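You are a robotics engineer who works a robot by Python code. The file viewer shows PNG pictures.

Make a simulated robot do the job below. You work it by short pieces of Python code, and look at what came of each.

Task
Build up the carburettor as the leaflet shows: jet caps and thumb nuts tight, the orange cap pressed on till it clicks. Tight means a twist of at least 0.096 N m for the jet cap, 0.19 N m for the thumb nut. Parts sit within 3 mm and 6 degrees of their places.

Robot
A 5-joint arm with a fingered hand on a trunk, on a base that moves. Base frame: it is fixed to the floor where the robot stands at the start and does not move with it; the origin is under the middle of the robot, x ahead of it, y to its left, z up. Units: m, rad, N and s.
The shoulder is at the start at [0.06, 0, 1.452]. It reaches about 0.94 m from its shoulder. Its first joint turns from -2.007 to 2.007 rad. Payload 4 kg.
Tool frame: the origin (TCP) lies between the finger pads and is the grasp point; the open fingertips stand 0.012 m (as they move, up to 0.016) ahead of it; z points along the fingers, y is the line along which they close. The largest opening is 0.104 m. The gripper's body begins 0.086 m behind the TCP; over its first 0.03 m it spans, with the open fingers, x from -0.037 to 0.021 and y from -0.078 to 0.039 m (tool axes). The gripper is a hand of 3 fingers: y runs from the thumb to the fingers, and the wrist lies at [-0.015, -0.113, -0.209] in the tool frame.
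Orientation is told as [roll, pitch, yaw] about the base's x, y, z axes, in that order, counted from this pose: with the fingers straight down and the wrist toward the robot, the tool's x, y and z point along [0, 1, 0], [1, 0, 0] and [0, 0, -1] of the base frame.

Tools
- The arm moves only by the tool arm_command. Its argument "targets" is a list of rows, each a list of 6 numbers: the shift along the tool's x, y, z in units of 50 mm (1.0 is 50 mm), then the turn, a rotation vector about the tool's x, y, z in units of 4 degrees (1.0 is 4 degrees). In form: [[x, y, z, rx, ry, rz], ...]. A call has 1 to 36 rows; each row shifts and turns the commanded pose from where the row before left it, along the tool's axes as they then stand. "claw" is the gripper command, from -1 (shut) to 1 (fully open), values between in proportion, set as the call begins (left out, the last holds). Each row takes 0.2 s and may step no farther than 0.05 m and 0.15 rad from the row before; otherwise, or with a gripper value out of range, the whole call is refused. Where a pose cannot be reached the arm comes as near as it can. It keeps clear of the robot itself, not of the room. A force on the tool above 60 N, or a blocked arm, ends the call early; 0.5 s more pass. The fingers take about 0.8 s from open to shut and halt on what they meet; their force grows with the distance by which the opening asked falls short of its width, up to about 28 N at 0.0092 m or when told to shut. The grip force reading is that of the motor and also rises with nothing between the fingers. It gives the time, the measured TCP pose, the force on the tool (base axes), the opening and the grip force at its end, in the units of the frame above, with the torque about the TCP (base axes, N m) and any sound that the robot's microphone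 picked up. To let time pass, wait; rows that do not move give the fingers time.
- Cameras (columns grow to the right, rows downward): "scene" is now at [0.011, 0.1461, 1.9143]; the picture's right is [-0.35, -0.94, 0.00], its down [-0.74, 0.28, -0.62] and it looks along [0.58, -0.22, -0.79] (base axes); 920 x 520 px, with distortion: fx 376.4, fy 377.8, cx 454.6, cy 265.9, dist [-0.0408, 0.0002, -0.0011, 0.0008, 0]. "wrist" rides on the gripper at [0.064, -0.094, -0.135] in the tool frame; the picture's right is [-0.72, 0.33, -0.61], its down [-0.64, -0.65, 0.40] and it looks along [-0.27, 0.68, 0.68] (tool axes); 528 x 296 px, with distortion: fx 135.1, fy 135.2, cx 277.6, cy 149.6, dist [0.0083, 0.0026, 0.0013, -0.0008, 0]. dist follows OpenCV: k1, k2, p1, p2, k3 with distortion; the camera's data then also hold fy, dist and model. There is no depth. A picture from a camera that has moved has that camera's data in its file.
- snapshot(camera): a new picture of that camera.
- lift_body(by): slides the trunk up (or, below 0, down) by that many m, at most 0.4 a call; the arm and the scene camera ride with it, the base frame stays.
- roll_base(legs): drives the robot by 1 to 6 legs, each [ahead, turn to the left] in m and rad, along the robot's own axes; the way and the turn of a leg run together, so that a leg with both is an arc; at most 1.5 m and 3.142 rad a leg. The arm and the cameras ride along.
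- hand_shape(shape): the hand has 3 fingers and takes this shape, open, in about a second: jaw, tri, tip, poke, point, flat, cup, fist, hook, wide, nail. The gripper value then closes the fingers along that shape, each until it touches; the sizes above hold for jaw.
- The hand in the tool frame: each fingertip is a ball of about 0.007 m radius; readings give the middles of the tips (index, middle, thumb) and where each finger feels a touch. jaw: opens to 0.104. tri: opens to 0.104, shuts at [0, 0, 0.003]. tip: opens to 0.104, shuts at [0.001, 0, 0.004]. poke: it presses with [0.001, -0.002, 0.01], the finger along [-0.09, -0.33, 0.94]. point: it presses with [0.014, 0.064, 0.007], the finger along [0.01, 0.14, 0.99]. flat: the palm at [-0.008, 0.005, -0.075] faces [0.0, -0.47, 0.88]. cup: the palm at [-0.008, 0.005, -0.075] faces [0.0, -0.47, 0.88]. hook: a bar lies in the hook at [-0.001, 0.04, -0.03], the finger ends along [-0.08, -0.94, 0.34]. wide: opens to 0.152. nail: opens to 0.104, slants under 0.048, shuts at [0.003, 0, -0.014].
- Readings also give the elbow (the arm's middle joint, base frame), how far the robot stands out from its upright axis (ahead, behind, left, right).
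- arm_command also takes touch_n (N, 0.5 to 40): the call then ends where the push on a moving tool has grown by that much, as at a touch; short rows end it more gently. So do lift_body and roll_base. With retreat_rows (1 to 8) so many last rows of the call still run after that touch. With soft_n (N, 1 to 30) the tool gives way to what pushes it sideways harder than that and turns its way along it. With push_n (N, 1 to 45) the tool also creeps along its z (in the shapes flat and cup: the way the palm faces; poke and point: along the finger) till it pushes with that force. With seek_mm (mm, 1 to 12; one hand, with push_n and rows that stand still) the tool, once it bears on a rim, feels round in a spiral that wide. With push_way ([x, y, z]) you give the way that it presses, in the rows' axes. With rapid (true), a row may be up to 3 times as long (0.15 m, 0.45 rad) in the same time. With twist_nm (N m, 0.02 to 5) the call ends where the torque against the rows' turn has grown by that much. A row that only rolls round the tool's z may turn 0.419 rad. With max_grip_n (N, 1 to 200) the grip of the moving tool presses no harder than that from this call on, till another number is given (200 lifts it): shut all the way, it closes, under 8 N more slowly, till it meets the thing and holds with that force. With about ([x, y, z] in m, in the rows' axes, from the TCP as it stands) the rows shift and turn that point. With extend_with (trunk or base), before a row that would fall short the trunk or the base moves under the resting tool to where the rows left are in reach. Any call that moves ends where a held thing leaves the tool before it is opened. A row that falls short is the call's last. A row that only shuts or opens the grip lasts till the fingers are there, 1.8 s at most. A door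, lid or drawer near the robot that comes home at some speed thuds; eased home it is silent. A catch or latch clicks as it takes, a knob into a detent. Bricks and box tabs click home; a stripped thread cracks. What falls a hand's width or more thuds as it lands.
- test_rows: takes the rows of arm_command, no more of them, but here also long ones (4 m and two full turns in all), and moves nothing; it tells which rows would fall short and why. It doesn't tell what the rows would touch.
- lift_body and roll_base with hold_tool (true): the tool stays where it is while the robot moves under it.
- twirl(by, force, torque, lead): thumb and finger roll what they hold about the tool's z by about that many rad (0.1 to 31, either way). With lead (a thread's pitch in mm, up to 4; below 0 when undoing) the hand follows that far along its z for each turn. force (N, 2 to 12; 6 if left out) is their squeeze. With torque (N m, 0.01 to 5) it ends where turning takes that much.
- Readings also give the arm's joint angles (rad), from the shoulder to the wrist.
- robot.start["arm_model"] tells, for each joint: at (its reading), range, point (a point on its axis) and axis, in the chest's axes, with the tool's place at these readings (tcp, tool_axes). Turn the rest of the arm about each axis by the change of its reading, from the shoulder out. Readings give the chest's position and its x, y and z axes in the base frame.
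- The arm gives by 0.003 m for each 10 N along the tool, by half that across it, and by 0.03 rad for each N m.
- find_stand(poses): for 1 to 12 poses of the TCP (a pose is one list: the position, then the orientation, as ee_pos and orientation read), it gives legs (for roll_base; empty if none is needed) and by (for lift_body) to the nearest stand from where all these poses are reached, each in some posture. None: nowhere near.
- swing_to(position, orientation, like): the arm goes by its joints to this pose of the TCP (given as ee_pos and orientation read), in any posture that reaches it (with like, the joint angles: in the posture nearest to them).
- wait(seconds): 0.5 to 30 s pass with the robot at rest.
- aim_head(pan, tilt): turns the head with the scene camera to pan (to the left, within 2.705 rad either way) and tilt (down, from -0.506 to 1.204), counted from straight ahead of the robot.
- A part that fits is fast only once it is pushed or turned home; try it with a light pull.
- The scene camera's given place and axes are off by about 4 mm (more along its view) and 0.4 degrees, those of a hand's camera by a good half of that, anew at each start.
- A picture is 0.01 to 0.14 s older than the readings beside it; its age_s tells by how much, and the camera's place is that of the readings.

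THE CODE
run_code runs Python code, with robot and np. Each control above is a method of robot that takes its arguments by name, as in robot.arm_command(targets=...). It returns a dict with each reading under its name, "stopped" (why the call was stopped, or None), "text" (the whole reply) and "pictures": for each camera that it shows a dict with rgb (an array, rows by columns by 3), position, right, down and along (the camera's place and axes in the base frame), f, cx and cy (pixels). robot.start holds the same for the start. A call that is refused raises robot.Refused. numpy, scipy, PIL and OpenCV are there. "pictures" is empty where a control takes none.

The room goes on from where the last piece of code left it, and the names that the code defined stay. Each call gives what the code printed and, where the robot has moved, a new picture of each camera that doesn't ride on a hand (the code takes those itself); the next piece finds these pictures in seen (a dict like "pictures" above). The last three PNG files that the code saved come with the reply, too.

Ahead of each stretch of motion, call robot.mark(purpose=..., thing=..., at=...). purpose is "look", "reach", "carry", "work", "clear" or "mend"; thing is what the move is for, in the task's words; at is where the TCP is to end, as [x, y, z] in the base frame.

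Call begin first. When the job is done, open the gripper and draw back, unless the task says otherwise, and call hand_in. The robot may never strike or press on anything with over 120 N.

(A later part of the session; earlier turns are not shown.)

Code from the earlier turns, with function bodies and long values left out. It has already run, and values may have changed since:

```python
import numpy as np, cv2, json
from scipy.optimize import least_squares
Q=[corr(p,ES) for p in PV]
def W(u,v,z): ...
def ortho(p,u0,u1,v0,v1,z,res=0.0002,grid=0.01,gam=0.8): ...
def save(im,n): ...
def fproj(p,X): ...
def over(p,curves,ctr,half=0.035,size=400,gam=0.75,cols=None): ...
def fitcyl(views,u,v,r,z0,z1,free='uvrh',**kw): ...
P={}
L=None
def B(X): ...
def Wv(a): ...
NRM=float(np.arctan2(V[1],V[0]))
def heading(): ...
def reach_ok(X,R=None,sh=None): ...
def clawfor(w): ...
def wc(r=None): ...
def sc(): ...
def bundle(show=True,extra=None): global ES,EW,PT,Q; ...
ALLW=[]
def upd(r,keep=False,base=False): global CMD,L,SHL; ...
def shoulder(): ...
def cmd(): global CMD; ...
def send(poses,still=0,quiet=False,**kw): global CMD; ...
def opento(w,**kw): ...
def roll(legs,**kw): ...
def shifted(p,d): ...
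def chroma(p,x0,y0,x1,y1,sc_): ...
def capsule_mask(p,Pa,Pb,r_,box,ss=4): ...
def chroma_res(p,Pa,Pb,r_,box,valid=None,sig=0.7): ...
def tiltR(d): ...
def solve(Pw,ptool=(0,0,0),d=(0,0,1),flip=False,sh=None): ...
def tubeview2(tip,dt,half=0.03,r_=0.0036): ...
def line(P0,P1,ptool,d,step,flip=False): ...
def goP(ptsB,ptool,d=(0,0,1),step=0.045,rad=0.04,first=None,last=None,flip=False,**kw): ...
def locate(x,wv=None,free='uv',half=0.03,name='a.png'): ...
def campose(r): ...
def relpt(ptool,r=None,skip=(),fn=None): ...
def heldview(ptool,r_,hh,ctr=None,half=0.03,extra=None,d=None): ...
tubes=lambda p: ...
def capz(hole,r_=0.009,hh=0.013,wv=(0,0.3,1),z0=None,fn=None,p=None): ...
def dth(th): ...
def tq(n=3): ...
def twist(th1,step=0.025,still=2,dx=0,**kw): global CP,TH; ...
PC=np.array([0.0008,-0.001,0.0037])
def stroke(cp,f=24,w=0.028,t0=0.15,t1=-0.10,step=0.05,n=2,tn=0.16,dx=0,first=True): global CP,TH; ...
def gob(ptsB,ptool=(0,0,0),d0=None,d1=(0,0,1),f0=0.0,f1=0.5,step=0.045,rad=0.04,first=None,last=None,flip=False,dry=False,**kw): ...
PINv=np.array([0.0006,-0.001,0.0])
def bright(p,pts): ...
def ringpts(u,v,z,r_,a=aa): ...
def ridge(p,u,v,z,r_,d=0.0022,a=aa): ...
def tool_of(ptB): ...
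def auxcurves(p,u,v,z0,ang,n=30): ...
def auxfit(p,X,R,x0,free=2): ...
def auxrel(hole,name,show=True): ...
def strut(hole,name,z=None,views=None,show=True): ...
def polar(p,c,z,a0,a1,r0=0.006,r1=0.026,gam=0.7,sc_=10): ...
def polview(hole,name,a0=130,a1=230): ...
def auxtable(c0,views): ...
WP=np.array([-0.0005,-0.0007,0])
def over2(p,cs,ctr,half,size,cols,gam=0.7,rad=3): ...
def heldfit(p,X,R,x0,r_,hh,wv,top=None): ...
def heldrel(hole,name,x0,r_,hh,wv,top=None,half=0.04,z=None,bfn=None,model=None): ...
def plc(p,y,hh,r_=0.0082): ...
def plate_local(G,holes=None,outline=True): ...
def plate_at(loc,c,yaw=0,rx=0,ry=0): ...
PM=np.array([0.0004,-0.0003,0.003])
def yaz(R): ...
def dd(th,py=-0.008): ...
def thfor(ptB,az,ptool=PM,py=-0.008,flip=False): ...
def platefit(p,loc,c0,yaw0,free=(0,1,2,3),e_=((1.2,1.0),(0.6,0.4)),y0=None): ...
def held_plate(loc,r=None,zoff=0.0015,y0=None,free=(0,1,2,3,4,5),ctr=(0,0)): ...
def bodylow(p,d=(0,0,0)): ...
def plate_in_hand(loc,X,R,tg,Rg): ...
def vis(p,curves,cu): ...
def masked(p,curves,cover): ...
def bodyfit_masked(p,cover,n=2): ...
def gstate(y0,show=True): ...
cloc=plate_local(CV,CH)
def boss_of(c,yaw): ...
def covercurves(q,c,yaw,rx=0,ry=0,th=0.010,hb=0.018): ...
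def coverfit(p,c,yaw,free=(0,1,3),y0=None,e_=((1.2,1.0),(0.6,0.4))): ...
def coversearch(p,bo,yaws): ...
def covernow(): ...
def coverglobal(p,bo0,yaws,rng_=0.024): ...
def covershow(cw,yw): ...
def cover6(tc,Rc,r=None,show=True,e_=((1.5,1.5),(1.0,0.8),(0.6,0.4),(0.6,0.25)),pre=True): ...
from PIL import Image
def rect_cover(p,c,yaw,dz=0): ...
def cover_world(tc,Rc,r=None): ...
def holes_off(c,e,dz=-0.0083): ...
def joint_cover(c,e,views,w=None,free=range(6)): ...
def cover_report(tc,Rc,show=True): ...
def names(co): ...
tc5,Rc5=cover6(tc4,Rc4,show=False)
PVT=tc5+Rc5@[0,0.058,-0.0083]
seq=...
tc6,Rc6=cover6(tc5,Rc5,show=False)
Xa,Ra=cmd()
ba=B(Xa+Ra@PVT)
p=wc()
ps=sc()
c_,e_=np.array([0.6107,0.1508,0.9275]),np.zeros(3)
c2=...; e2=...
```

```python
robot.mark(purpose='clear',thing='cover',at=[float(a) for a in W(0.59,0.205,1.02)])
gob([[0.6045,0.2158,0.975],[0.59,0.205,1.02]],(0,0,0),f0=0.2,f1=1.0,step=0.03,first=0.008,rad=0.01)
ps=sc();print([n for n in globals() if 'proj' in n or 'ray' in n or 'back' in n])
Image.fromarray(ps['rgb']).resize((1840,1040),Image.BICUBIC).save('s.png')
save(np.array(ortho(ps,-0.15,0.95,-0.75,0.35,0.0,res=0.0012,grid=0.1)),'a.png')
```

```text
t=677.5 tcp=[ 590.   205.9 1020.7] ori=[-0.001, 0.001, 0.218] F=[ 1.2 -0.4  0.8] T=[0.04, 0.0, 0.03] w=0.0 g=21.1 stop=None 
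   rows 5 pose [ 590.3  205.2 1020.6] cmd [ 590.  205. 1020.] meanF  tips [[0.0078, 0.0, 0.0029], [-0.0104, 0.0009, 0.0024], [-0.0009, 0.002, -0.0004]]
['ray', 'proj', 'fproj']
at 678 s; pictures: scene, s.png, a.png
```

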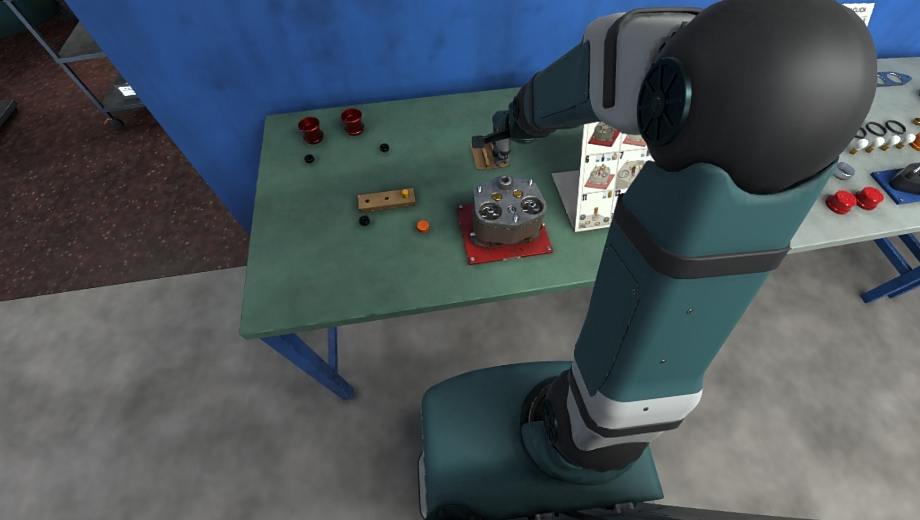

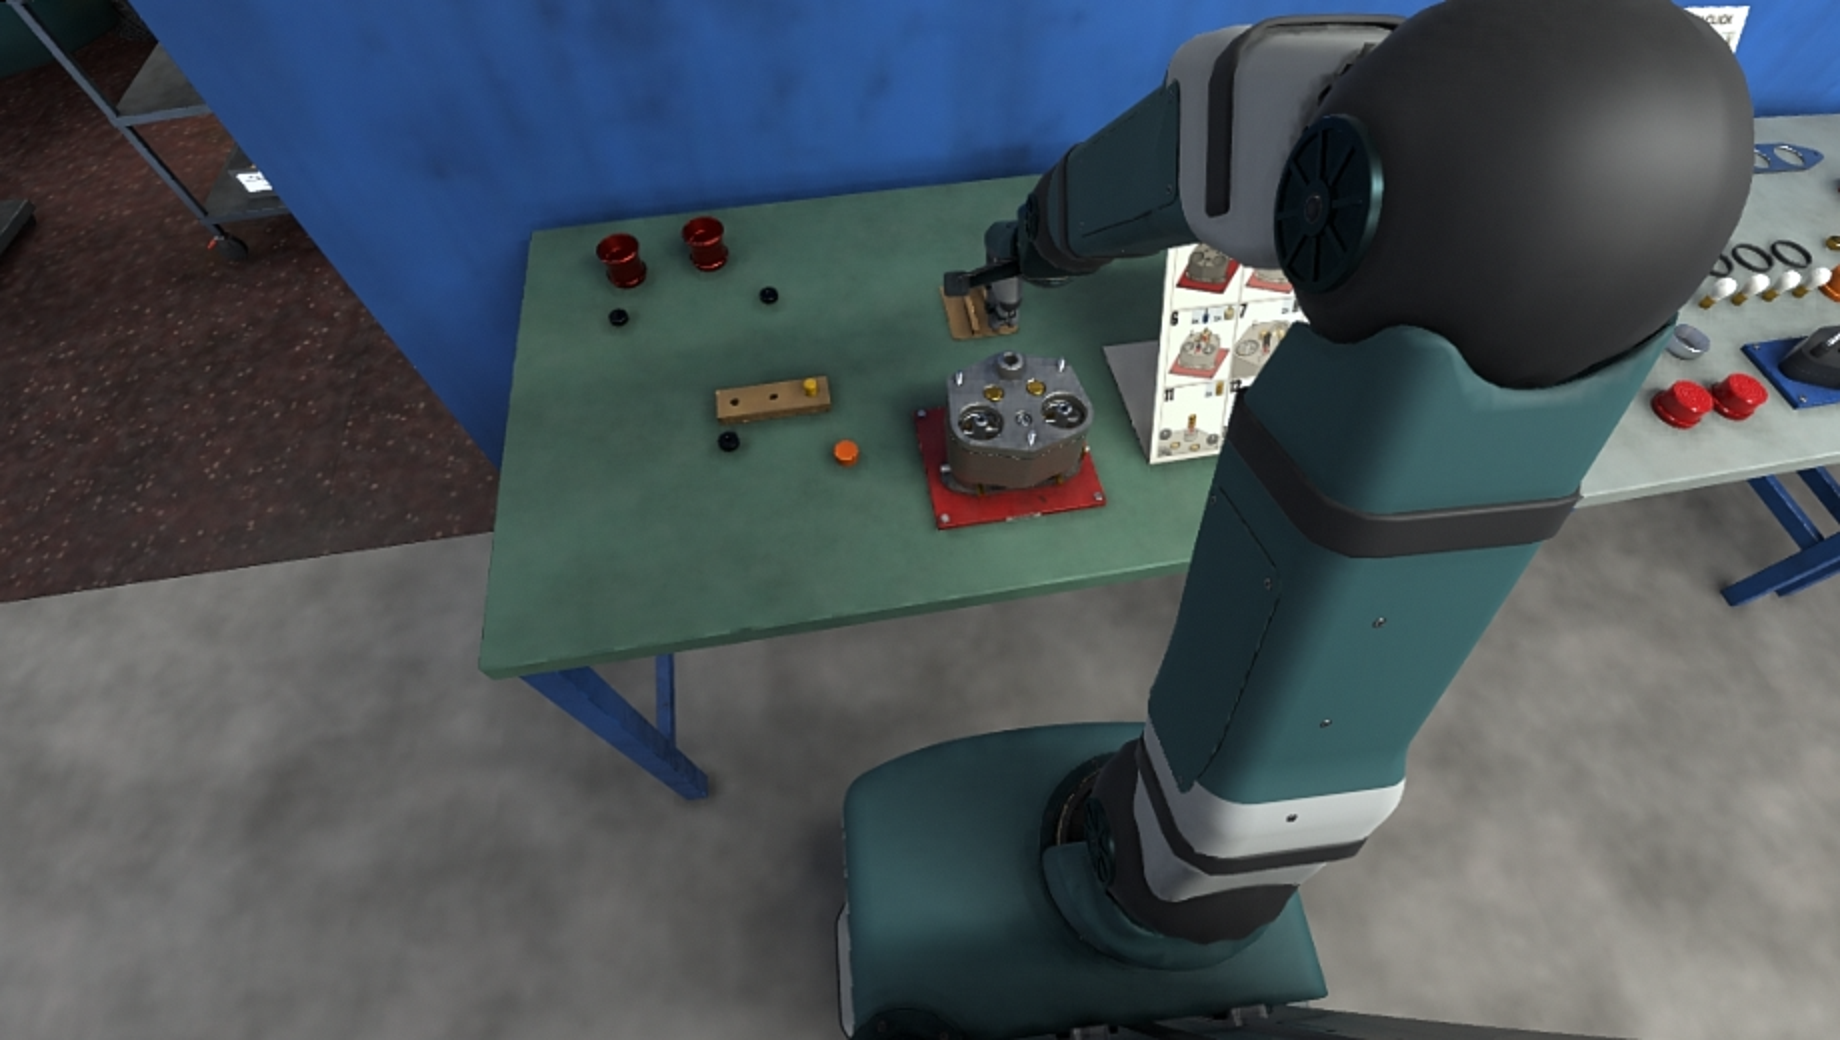

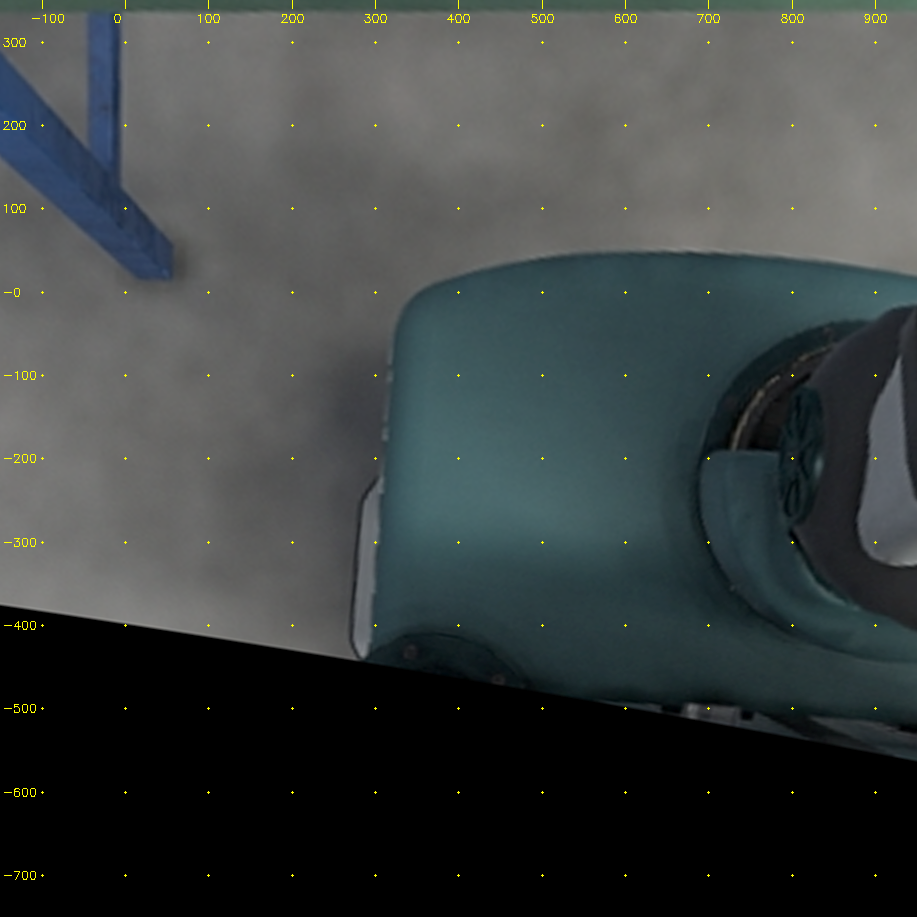

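```python
print({k:np.round(np.array(v)*1000,1).tolist() for k,v in P.items()})
# best wrist views of each nut
out=[]
for n,c in (('nut1',(0.3473,0.491)),('nut2',(0.1406,0.4845)),('nut3',(0.2804,0.248))):
    pw=W(c[0],c[1],0.827);cand=[]
    for i,r in enumerate(ALLW):
        w=r['w'];d=pw-np.array(w['position']);z=d@np.array(w['along'])
        if z<0.05: continue
        q=fproj(wc(r),pw)
        if 15<q[0]<300 and 12<q[1]<284: cand.append((z,i,np.degrees(np.arctan2(-d[2],np.hypot(d[0],d[1])))))
    cand.sort();print(n,[(round(a,3),b,round(c_)) for a,b,c_ in cand[:8]])
    row=[over(wc(ALLW[i]),[],pw,0.025,300,gam=0.45) for _,i,_ in cand[:5]]
    while len(row)<5: row.append(np.zeros((300,300,3),np.uint8))
    row.append(over(sc(),[],pw,0.025,300,gam=0.45));out.append(np.hstack(row))
save(np.vstack(out),'a.png')
print([ (np.round(B(np.array(q['position']))*1000).tolist()) for q in Q])
```

```text
{'vent1': [450.7, 600.2, 22.3, 822.0, 850.1], 'vent2': [370.5, 419.4, 22.4, 822.0, 850.0], 'cap1': [686.3, 604.7, 6.4, 823.5, 832.6], 'cap2': [90.6, 41.4, 9.3, 822.0, 833.7], 'nut1': [347.3, 491.0, 12.5, 822.0, 830.5], 'nut2': [140.6, 484.5, 12.5, 822.0, 830.5], 'nut3': [280.4, 248.0, 12.4, 822.0, 831.0], 'orange': [420.6, 206.1, 13.8, 822.0, 835.0], 'flt': [450.5, 88.9, 19.3, 822.0, 847.4], 'aux1': [201.8, 180.8, 22.4, 823.5, 836.8], 'aux2': [60.4, 160.6, 24.1, 823.5, 835.5], 'spring': [159.0, 79.2, 6.4, 823.5, 851.9], 'plunger': [460.4, 442.7, 8.3, 822.0, 843.4], 'tube1': [292.5, 301.9, 4.3, 838.0, 874.2], 'tube2': [340.5, 302.1, 4.2, 838.0, 875.0], 'filt': [389.2, 301.7, 7.4, 838.0, 851.1]}
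nut1 [(np.float64(0.196), 153, 36), (np.float64(0.219), 126, 48), (np.float64(0.22), 125, 48), (np.float64(0.233), 124, 51), (np.float64(0.237), 127, 52), (np.float64(0.294), 72, 36), (np.float64(0.303), 87, 29), (np.float64(0.304), 86, 29)]
nut2 [(np.float64(0.198), 127, 34), (np.float64(0.257), 177, 39), (np.float64(0.257), 176, 39), (np.float64(0.258), 183, 37), (np.float64(0.26), 180, 36), (np.float64(0.26), 181, 36), (np.float64(0.261), 188, 33), (np.float64(0.261), 184, 37)]
nut3 [(np.float64(0.16), 12, 69), (np.float64(0.164), 13, 69), (np.float64(0.164), 14, 69), (np.float64(0.165), 25, 72), (np.float64(0.165), 24, 72), (np.float64(0.172), 198, 42), (np.float64(0.176), 44, 42), (np.float64(0.176), 63, 40)]
[[-49.0, -356.0, 1908.0], [891.0, -91.0, 1922.0], [891.0, -91.0, 1324.0], [503.0, -130.0, 1303.0], [407.0, -286.0, 1569.0], [488.0, 39.0, 1156.0], [500.0, 57.0, 1133.0]]
at 678 s; pictures: a.png
```

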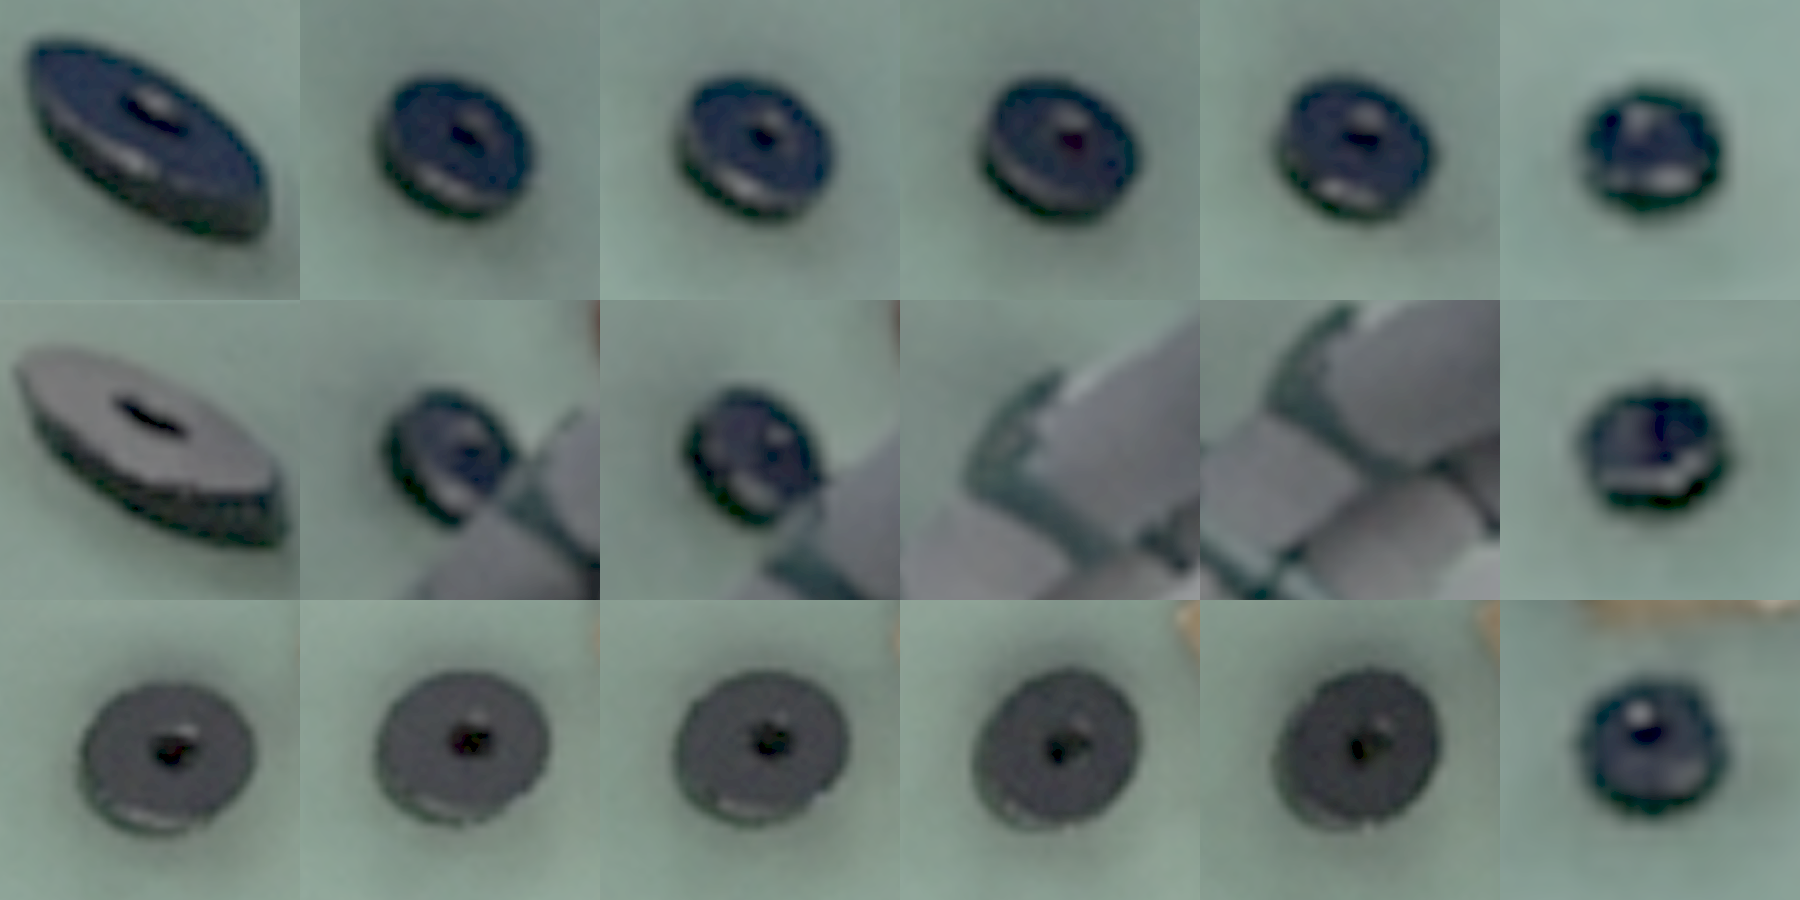

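```python
for n,ids in (('nut1',[153,126,125,127,72,87]),('nut3',[12,25,198,44,63]),('nut2',[127,177])):
    v=[wc(ALLW[i]) for i in ids]
    ys=[]
    for q in v:
        try: ys.append(np.round(np.array(fitcyl([q],*P[n],free='uvrh'))*1000,1))
        except Exception as e: print(e)
    print(n);print(np.array(ys))
best=None
for i,q in enumerate(Q):
    print(i,q['rgb'].shape)
ims=[]
for i in (2,3):
    q=Q[i];ims.append(over(q,[],W(0.95,0.2,0.95),0.2,900,gam=0.9))
save(np.hstack(ims),'a.png')
```

```text
nut1
[[345.6 493.3  12.7 822.  830. ]
 [347.3 493.   12.8 822.  829.4]
 [347.2 493.   12.8 822.  829.1]
 [347.3 494.1  13.7 822.  824.5]
 [346.9 493.2  12.4 822.  829.5]
 [347.1 491.8  12.4 822.  829.8]]
nut3
[[282.4 250.4  12.8 822.  828.4]
 [281.  249.9  12.8 822.  828.1]
 [282.9 249.1  11.9 822.  831.4]
 [281.5 251.1  10.9 822.  832.2]
 [281.7 247.9  12.1 822.  831.4]]
nut2
[[140.4 485.6  12.3 822.  831.3]
 [141.  482.   10.5 822.  833.2]]
0 (520, 920, 3)
1 (520, 920, 3)
2 (520, 920, 3)
3 (520, 920, 3)
4 (520, 920, 3)
5 (296, 528, 3)
6 (296, 528, 3)
at 678 s; pictures: a.png
```

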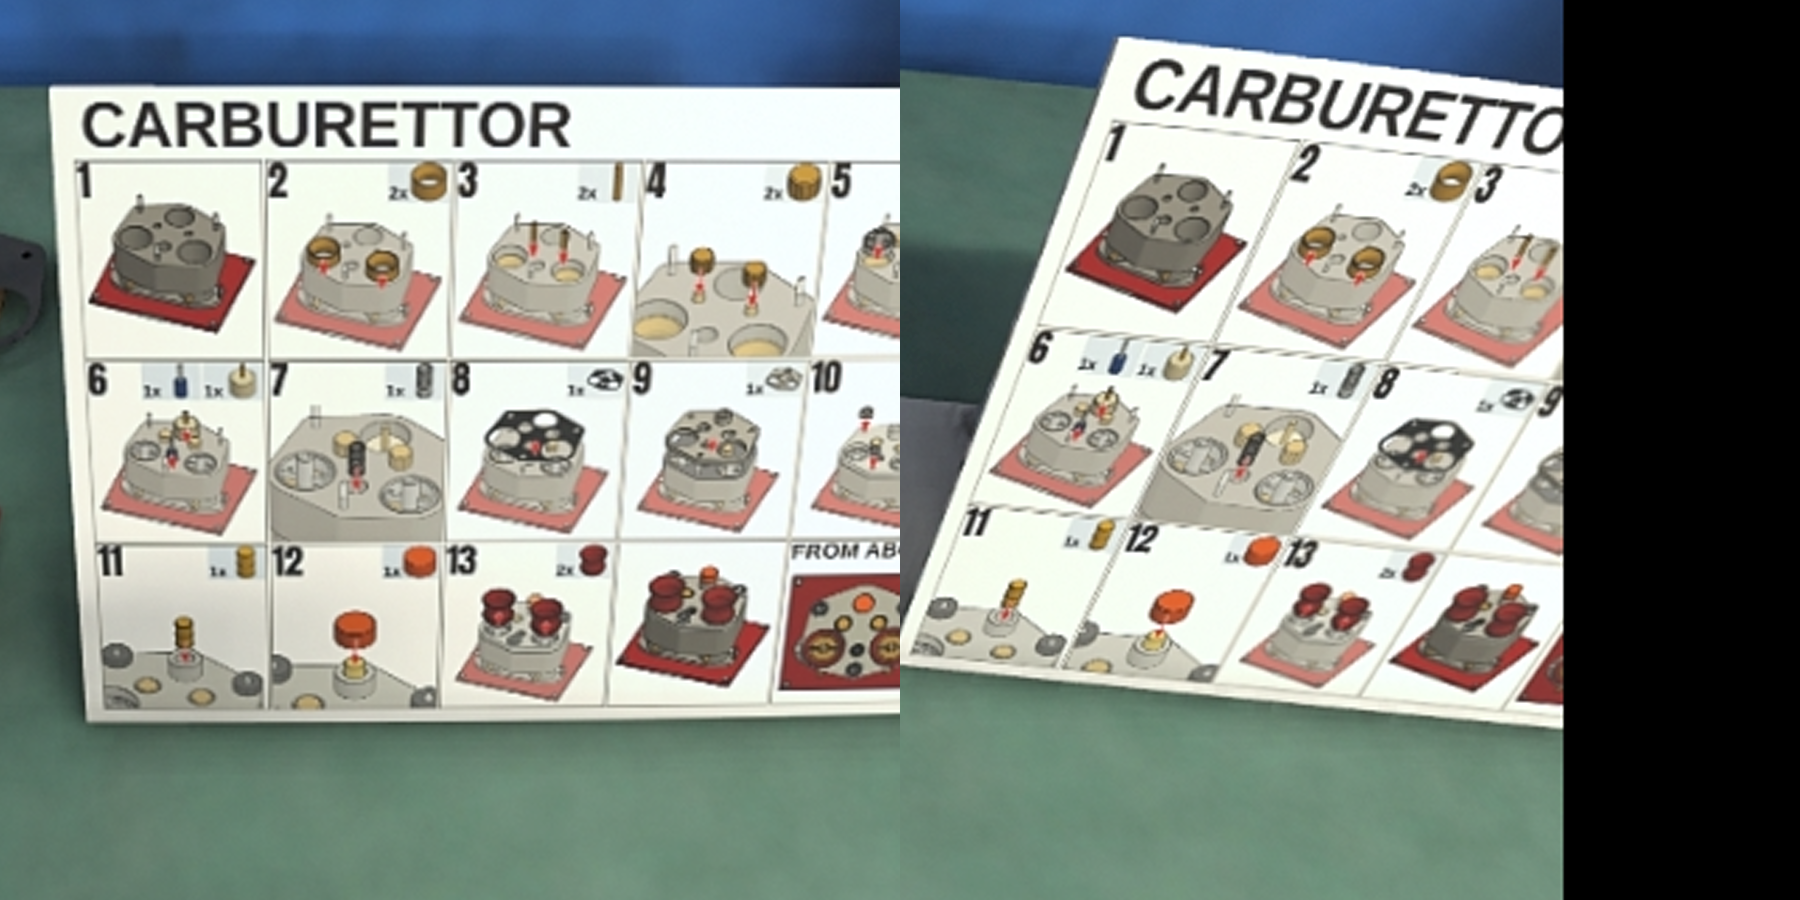

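```python
q=Q[2];im=q['rgb']
c=fproj(q,W(0.95,0.2,0.95));dist=np.dot(W(0.95,0.2,0.95)-q['position'],q['along']);hp=0.2*q['f']/dist;s_=900/(2*hp)
def crop(x0,y0,x1,y1,k):
    a=(np.array([x0,y0])-450)/s_+c;b_=(np.array([x1,y1])-450)/s_+c
    return np.array(Image.fromarray(im).resize((int((x1-x0)*k),int((y1-y0)*k)),Image.LANCZOS,box=(a[0],a[1],b_[0],b_[1])))
top=np.hstack([crop(790,355,1010,535,2.5),crop(600,535,1000,715,2.5)])
bot=crop(90,535,710,715,2.5)
save(np.vstack([top,bot]),'a.png')
```

```text
at 678 s; pictures: a.png
```

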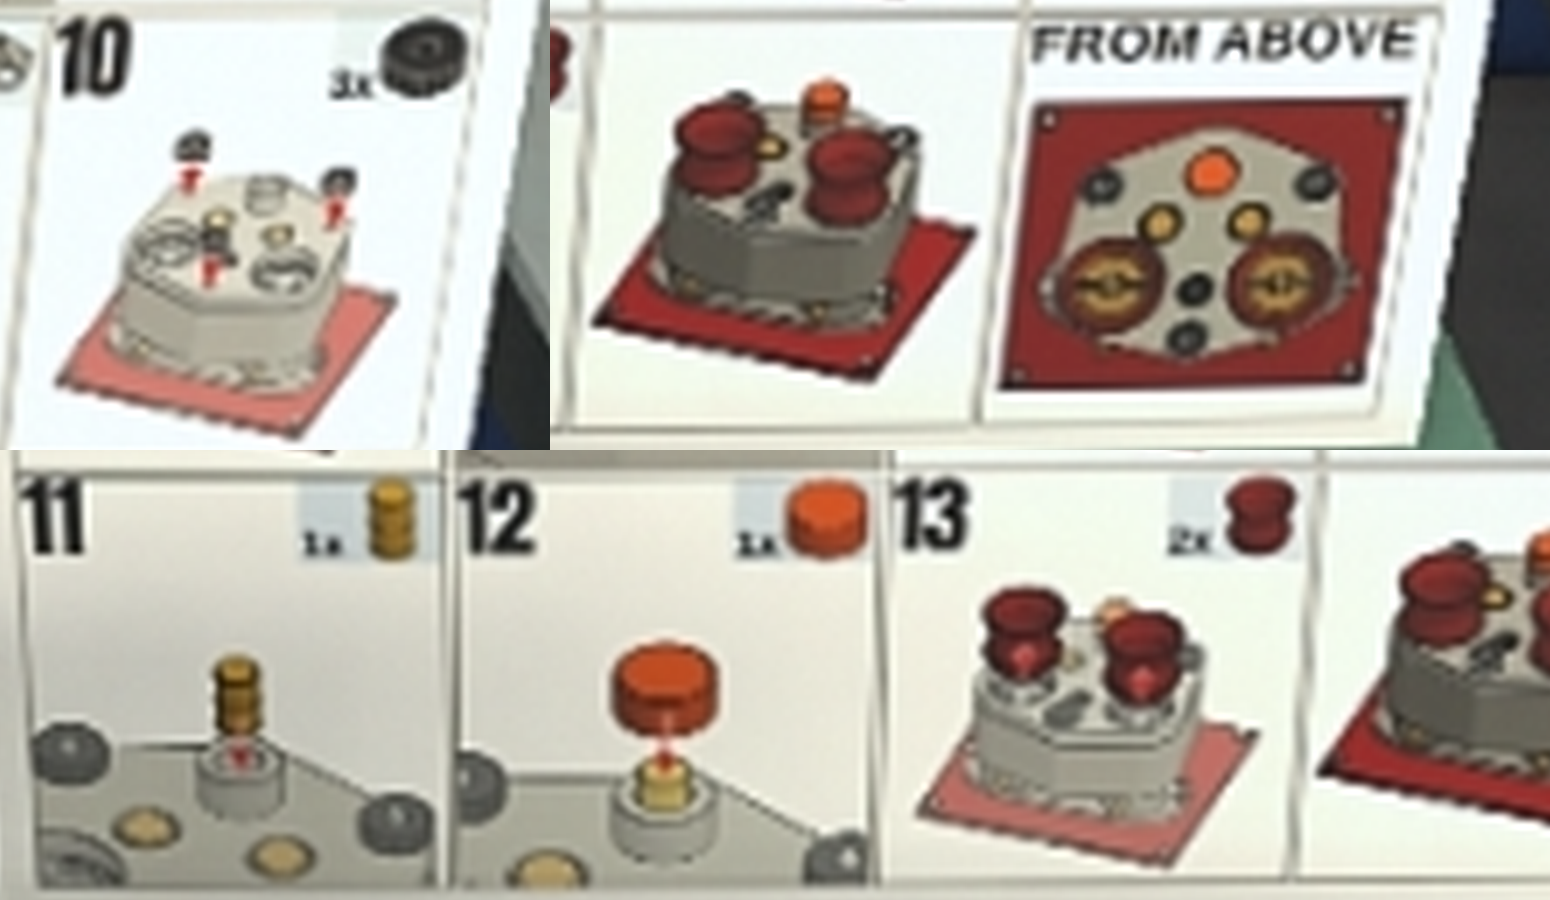

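```python
def simlegs(legs,s0,n=30):
    x,y,h=s0;out=[(x,y,h)]
    for a,t in legs:
        for i in range(n):
            x+=a/n*np.cos(h+t/n/2);y+=a/n*np.sin(h+t/n/2);h+=t/n;out.append((x,y,h))
    return np.array(out)
rb=L['robot x, y, heading'];cb=B(np.array([rb[0],rb[1],0]));s0=(cb[0],cb[1],heading()-NRM+np.pi/2);print(s0)
goal=np.array([0.3315,-0.2464,np.radians(70)])
def clear_(tr):
    d=np.array([0.057,0.015])-tr[:,:2];c,s=np.cos(tr[:,2]),np.sin(tr[:,2]);lx=d[:,0]*c+d[:,1]*s;ly=-d[:,0]*s+d[:,1]*c
    leg=np.hypot(np.maximum(abs(lx)-0.286,0),np.maximum(abs(ly)-0.30,0)).min()
    ch=(tr[:,1]+0.17*abs(s)+0.19*abs(c)).max();return leg,ch
for a1,a3 in((0,0),(0.05,0.08),(0.08,0.15),(0.1,0.2),(0.12,0.25)):
    f=lambda y:simlegs([(a1,y[0]),(y[1],0),(a3,y[2])],s0)[-1]-goal
    y=least_squares(f,[1.3,0.2,-1.6]).x;lg=[(a1,y[0]),(y[1],0),(a3,y[2])];print(np.round(lg,3).tolist(),np.round(clear_(simlegs(lg,s0)),3))
shn=W(0.352,-0.190,shoulder()[2])
for n,c in dict(T1=(0.149,0.577,0.87),T1up=(0.149,0.577,0.93),T2=(0.268,0.592,0.87),barL=(0.5647,0.1507,0.98),barLup=(0.5647,0.1507,1.02),F=(0.6106,0.1165,0.94),Fup=(0.6106,0.1165,0.97),cap=(0.4206,0.2061,0.835),capup=(0.4206,0.2061,0.92),n3=(0.28,0.248,0.835)).items():
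    print(n,[reach_ok(*solve(W(*c),(0,0,0),dth(t_),sh=shn),sh=shn) for t_ in(0,0.15,-0.12)])
```

```text
(np.float64(0.5672747510592345), np.float64(-0.35480908873502204), 1.4959029643969948)
[[0.0, 1.215], [0.26, 0.0], [0.0, -1.489]] [0.    0.009]
[[0.05, 1.555], [0.17, 0.0], [0.08, -1.829]] [ 0.    -0.022]
[[0.08, 1.898], [0.104, 0.0], [0.15, -2.172]] [ 0.    -0.022]
[[0.1, 2.202], [0.056, 0.0], [0.2, -2.476]] [ 0.    -0.022]
[[0.12, 2.618], [-0.001, 0.0], [0.25, -2.892]] [ 0.    -0.022]
T1 [None, None, None]
T1up [None, None, None]
T2 [None, None, None]
barL [None, None, None]
barLup [None, None, None]
F [None, None, None]
Fup [None, None, None]
cap [None, None, None]
capup [None, None, None]
n3 [None, None, None]
at 678 s; pictures: none, as the robot has not moved
```

```python
goal=np.array([0.336,-0.248,np.radians(71)])
f=lambda y:simlegs([(0.05,y[0]),(y[1],0),(0.05,y[2]),(0.05,0)],s0)[-1]-goal
y=least_squares(f,[1.5,0.2,-1.8]).x;lg=[(0.05,y[0]),(y[1],0),(0.05,y[2]),(0.05,0)];tr=simlegs(lg,s0)
print(np.round(lg,3).tolist(),np.round(clear_(tr),3))
robot.mark(purpose='reach',thing='thumb nut',at=[float(a) for a in W(0.2804,0.248,0.835)])
roll(lg)
print(L['text'])
```

```text
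[[0.05, 1.68], [0.192, 0.0], [0.05, -1.937], [0.05, 0.0]] [ 0.002 -0.025]
t=688.6 tcp=[ 519.2  286.  1019.8] ori=[0.002, 0.001, -0.072] F=[0.6 1.2 0.7] T=[0.01, 0.0, 0.03] w=0.0 g=21.0 stop=None 
   shoulder [ 358.4 -189.2 1124.7] heading -0.362
time: 688.6
ee_pos: [0.792, -0.2235, 1.0198]
orientation: [0.002, 0.001, -0.072]
force: [1.3, -0.2, 0.7]
wrist_torque: [0.01, 0.0, 0.03]
gripper_width: 0.0
grip_force: 21.0
shape: tri
fingertips: [[0.0078, 0.0, 0.0029], [-0.0104, 0.0009, 0.0024], [-0.0009, 0.002, -0.0004]]
joint angles: [-0.009, 0.206, 0.0, 2.135, 0.0, 0.155, 0.002]
elbow: [0.3988, -0.2109, 1.448]
trunk travel left (down, up): [-0.637, 0.353]
robot x, y, heading: [0.2337, -0.1975, -0.079]
stands out: [0.605, 0.286, 0.326, 0.326]
chest position: [0.231, -0.1972, 1.1247]
chest axes: [[0.9969, -0.0785, -0.0007], [0.0785, 0.9969, -0.0001], [0.0007, 0.0, 1.0]]
head pan, tilt: [-0.098, 1.052]
at 689 s; pictures: scene
```

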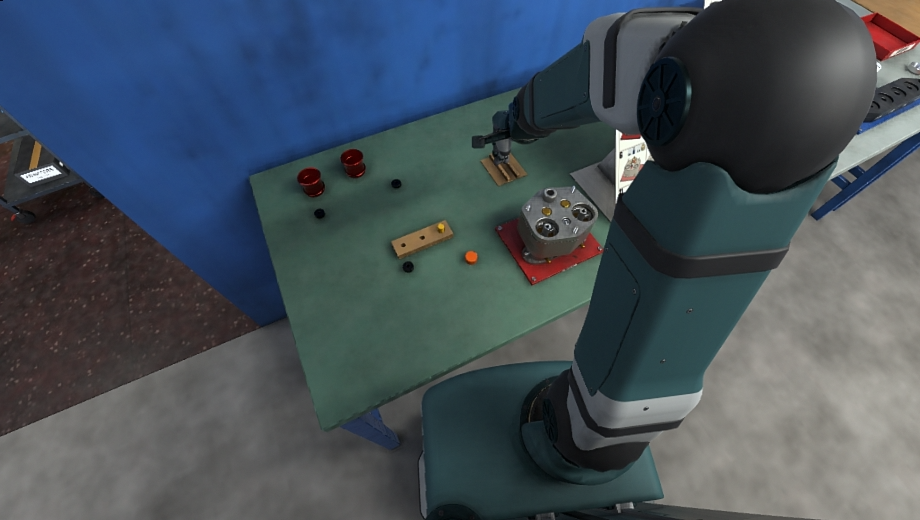

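```python
ps=sc();p=wc()
CV=np.array([0.6112,0.1510,0.9268])
for n,v in(('wrist',[p]),('scene',[ps])):
    c2,e2=joint_cover(CV,np.zeros(3),v,free=(0,1,5));print(n,np.round(c2*1000,1),np.round(np.degrees(e2),2))
for n in('nut1','nut2','nut3','orange','filt'):
    x=list(P[n]);
    if n[:3]=='nut': x[4]=0.8315
    print(n,np.round(np.array(x)*1000,1),np.round(fitcyl([ps],*x,free='uv')*1000,1),np.round(fitcyl([p],*x,free='uv')*1000,1))
save(np.hstack([over(ps,[],W(0.21,0.56,0.84),0.12,900,gam=0.7),over(ps,[],W(0.5,0.2,0.87),0.2,900,gam=0.7)]),'a.png')
Image.fromarray(p['rgb']).resize((1584,888),Image.BICUBIC).save('w.png')
```

```text
wrist [613.4 150.8 926.8] [ 0.    0.   -0.13]
scene [612.5 151.4 926.8] [0.   0.   0.22]
nut1 [347.3 491.   12.5 822.  831.5] [347.8 490.6  12.5 822.  831.5] [348.8 490.7  12.5 822.  831.5]
nut2 [140.6 484.5  12.5 822.  831.5] [141.3 483.9  12.5 822.  831.5] [142.3 484.6  12.5 822.  831.5]
nut3 [280.4 248.   12.4 822.  831.5] [280.8 247.8  12.4 822.  831.5] [281.9 248.3  12.4 822.  831.5]
orange [420.6 206.1  13.8 822.  835. ] [420.1 206.5  13.8 822.  835. ] [420.9 206.9  13.8 822.  835. ]
filt [389.2 301.7   7.4 838.  851.1] [388.6 301.7   7.4 838.  851.1] [389.5 302.3   7.4 838.  851.1]
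at 689 s; pictures: a.png, w.png
```

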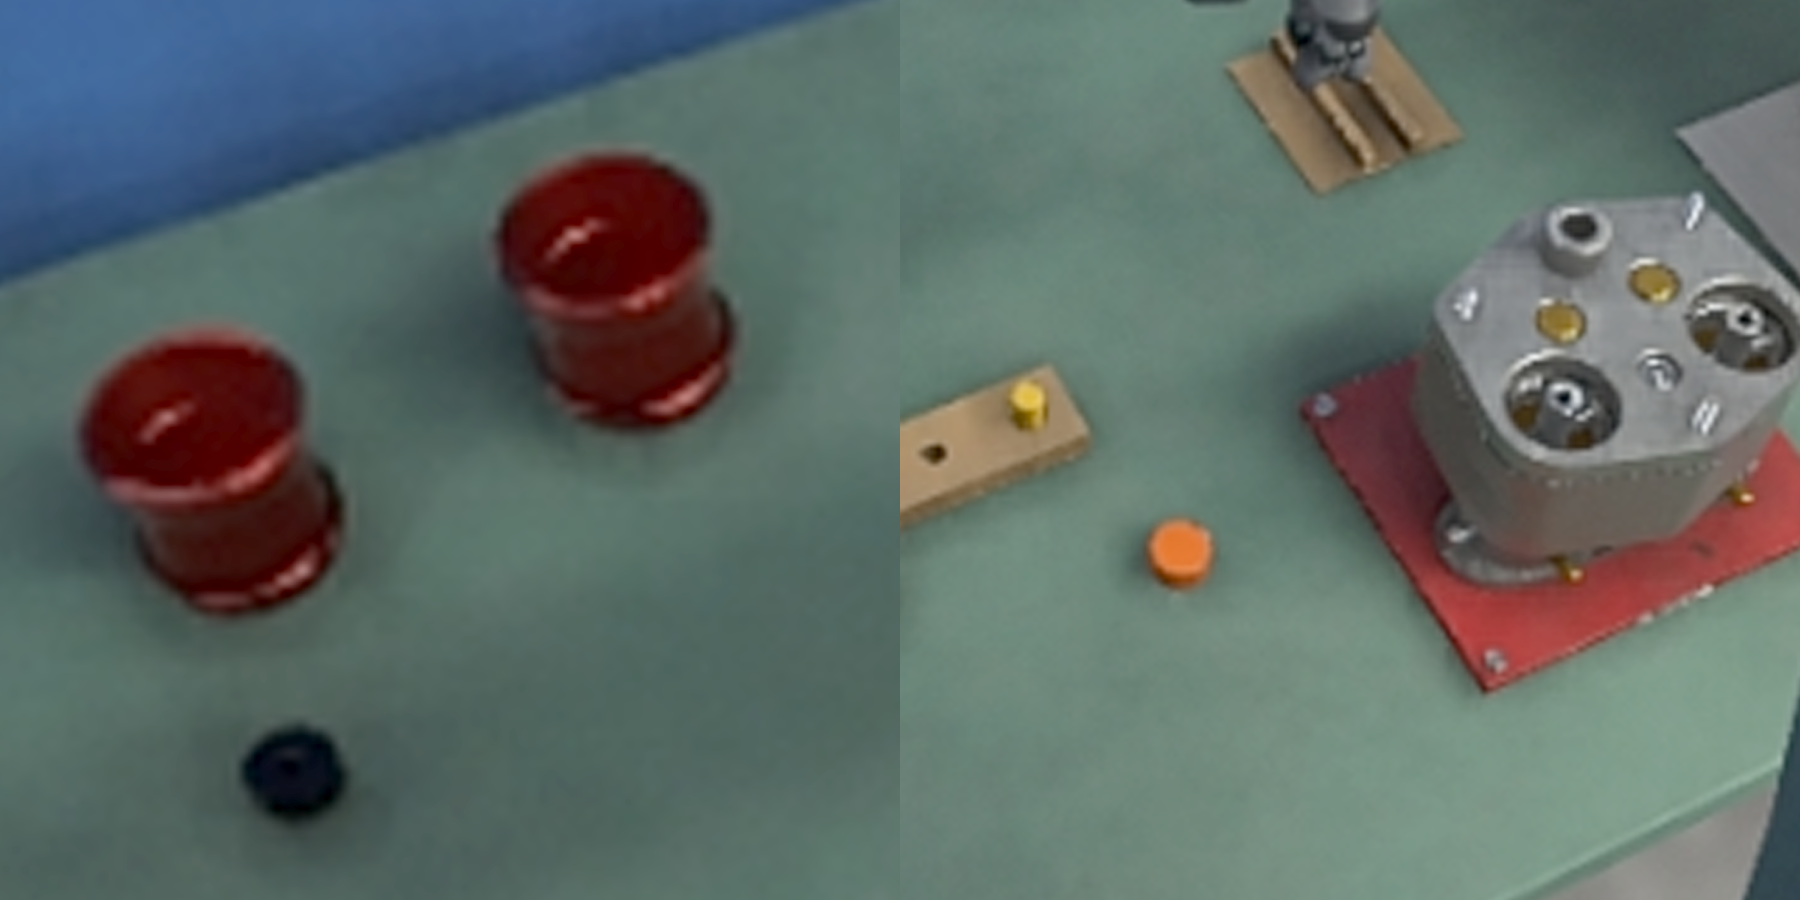

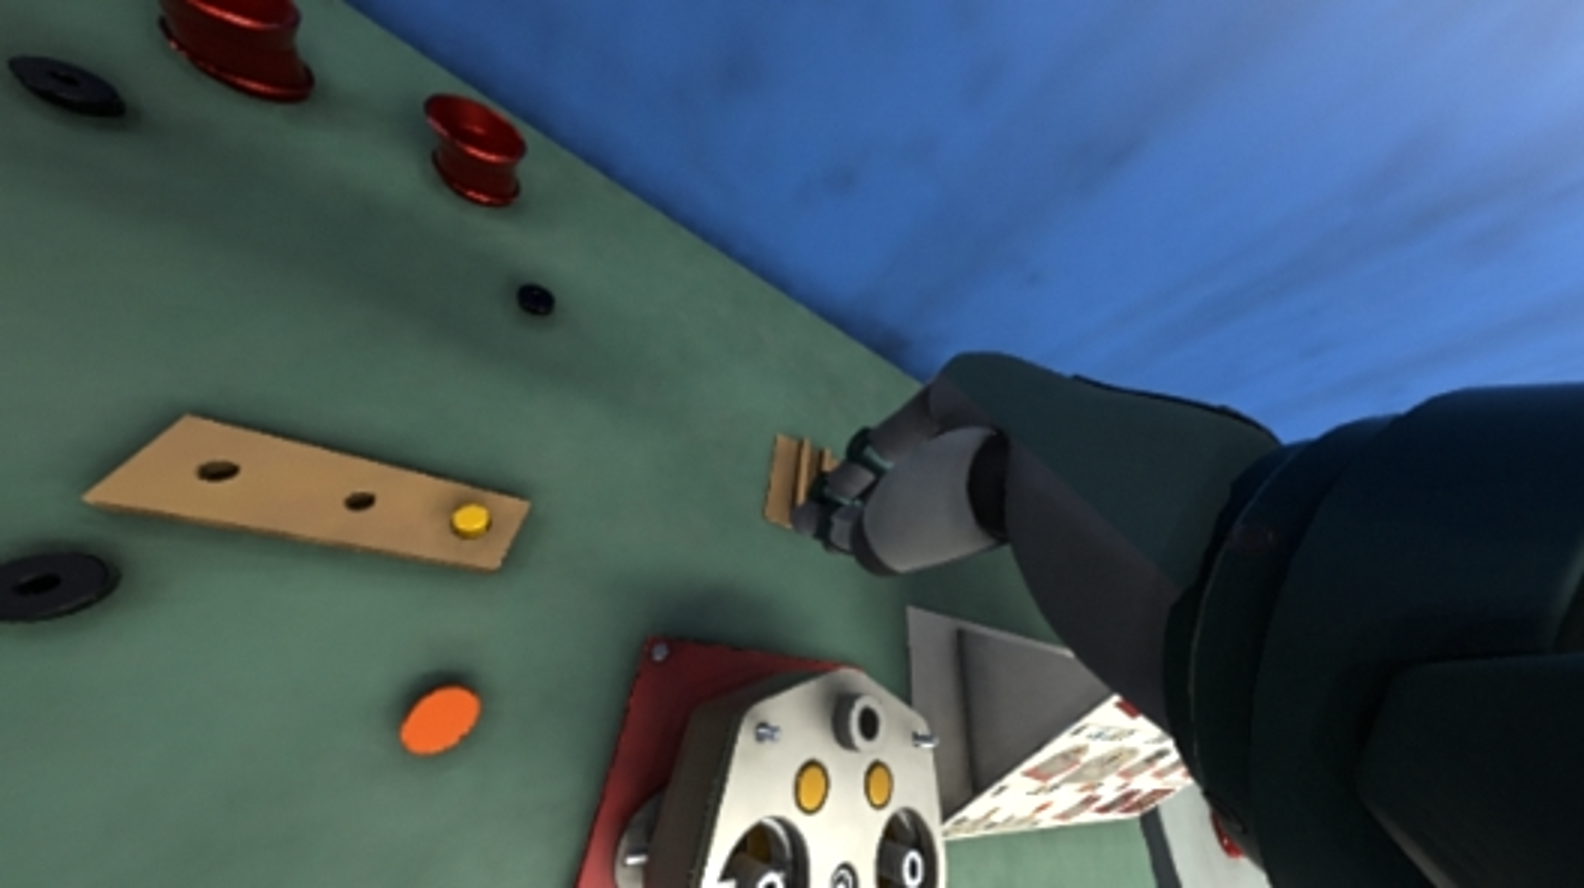

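```python
ims=[np.array(ortho(q,0.24,0.33,0.22,0.33,0.836,res=0.00015)) for q in (ps,wc(ALLW[25]),wc(ALLW[44]))]
save(np.hstack(ims),'a.png')
print(WP,PINv,PC,PM,PT)
```

```text
[-0.0005 -0.0007  0.    ] [ 0.0006 -0.001   0.    ] [ 0.0008 -0.001   0.0037] [ 0.0004 -0.0003  0.003 ] {'boltFL': array([0.5201, 0.0965, 0.8316]), 'boltFR': array([0.7018, 0.097 , 0.8314]), 'boltBL': array([0.5195, 0.2497, 0.8298]), 'boltBR': array([0.7016, 0.2486, 0.831 ]), 'jetL': array([0.5867, 0.1867, 0.9162]), 'jetR': array([0.6346, 0.1868, 0.9157]), 'pump': array([0.6106, 0.1467, 0.9156]), 'bowl': array([0.6107, 0.2155, 0.9157]), 'studL': array([0.5528, 0.2083, 0.9446]), 'studR': array([0.6687, 0.2087, 0.9447]), 'studF': array([0.6104, 0.1164, 0.9443]), 'gaskL': array([0.5721, 0.4578, 0.8374]), 'gaskF': array([0.6307, 0.3668, 0.8366]), 'orange': array([0.4207, 0.2069, 0.8333]), 'plungtop': array([0.4604, 0.4435, 0.874 ]), 'tube1': array([0.2928, 0.3017, 0.8746]), 'tube2': array([0.3405, 0.3017, 0.8745]), 'nut3': array([0.2817, 0.2476, 0.8334]), 'covF': array([0.1218, 0.4175, 0.8322]), 'covR': array([0.172 , 0.3214, 0.8315]), 'covL': array([0.0562, 0.3308, 0.8317]), 'aux1top': array([0.2007, 0.1826, 0.8538]), 'boss': array([0.1143, 0.3178, 0.8497]), 'covP': array([0.1192, 0.3874, 0.8319]), 'covJ': array([0.1397, 0.3457, 0.8317]), 'flttop': array([0.4531, 0.0873, 0.8754]), 'aux2top': array([0.0617, 0.1617, 0.8532]), 'cap2': array([0.09  , 0.0418, 0.8325]), 'springtop': array([0.1609, 0.0798, 0.8491])}
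at 689 s; pictures: a.png
```

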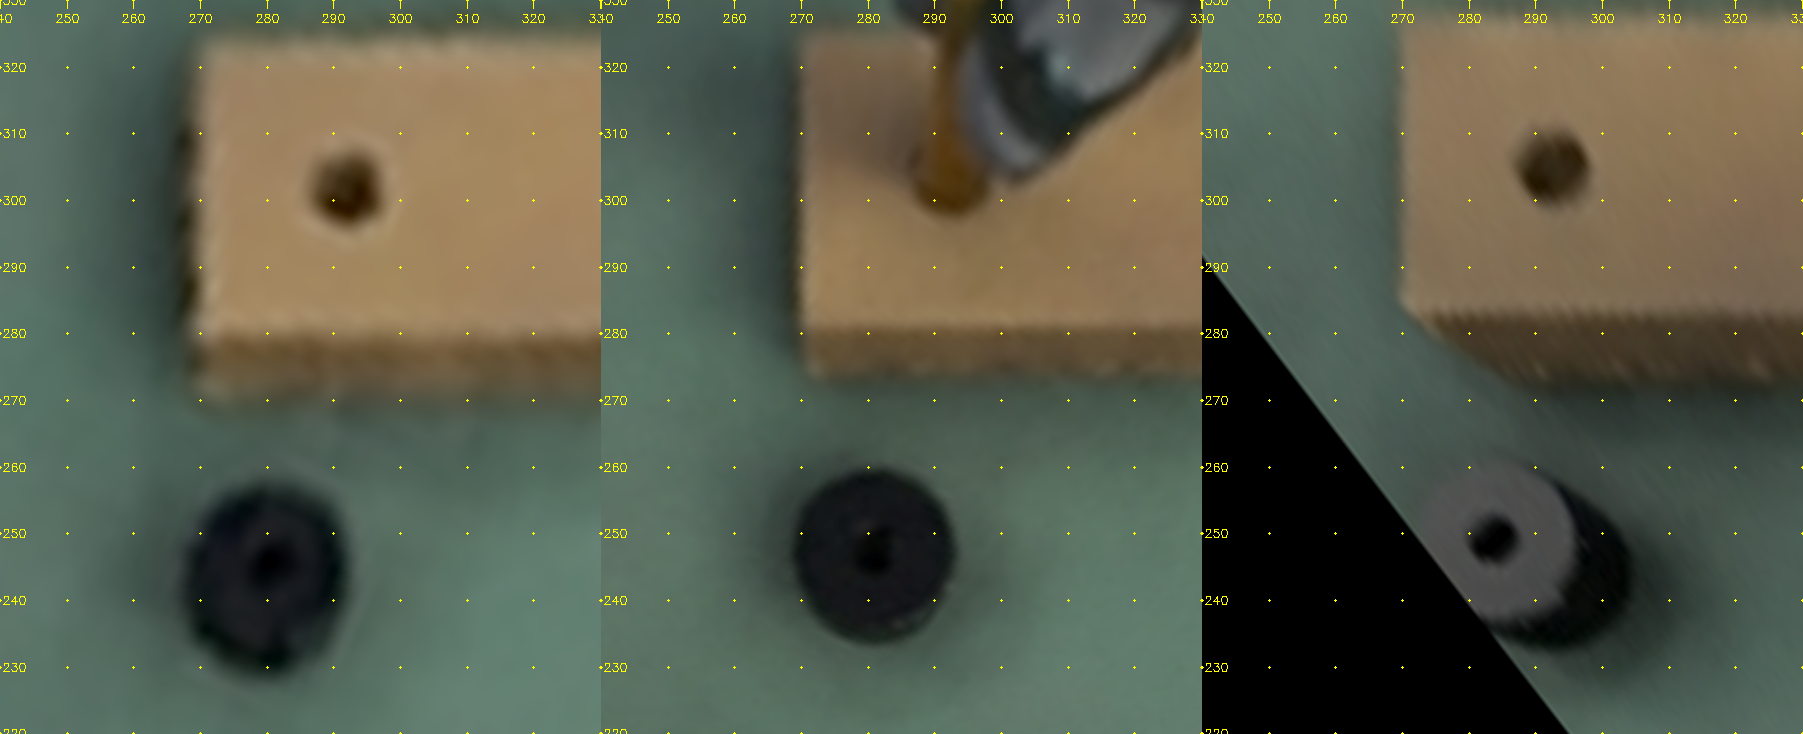

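```python
upd(robot.hand_shape(shape='tip'))
NUT=[0.0125,0.822,0.8325]
gob([[0.36,0.258,0.935],[0.2812,0.2452,0.885],[0.2812,0.2452,0.851]],(0,0,0),d1=dd(0),step=0.045,rad=0.05,last=0.01,claw=clawfor(0.032),max_grip_n=8,still=1)
print(L['fingertips'])
on=locate([0.2808,0.2478]+NUT,wv=[-1,0,0])
```

```text
t=692.1 tcp=[280.6 246.  850.9] ori=[-0.002, -0.009, 0.428] F=[ 0.2  0.  -0.1] T=[0.02, 0.01, -0.01] w=0.0319 g=0.0 stop=None 
   rows 10 pose [281.3 245.7 850.9] cmd [281.2 245.2 851. ] meanF  tips [[0.0008, 0.0225, 0.0045], [-0.0083, -0.0035, -0.0472], [0.0001, -0.024, 0.0033]]
[[0.0008, 0.0225, 0.0045], [-0.0083, -0.0035, -0.0472], [0.0001, -0.024, 0.0033]]
fit [282.7 248.8  12.5 822.  832.5] in tool [-1.2  3.1 23.7] by commanded pose [281.9 248.6 827.4]
at 692 s; pictures: scene, a.png
```

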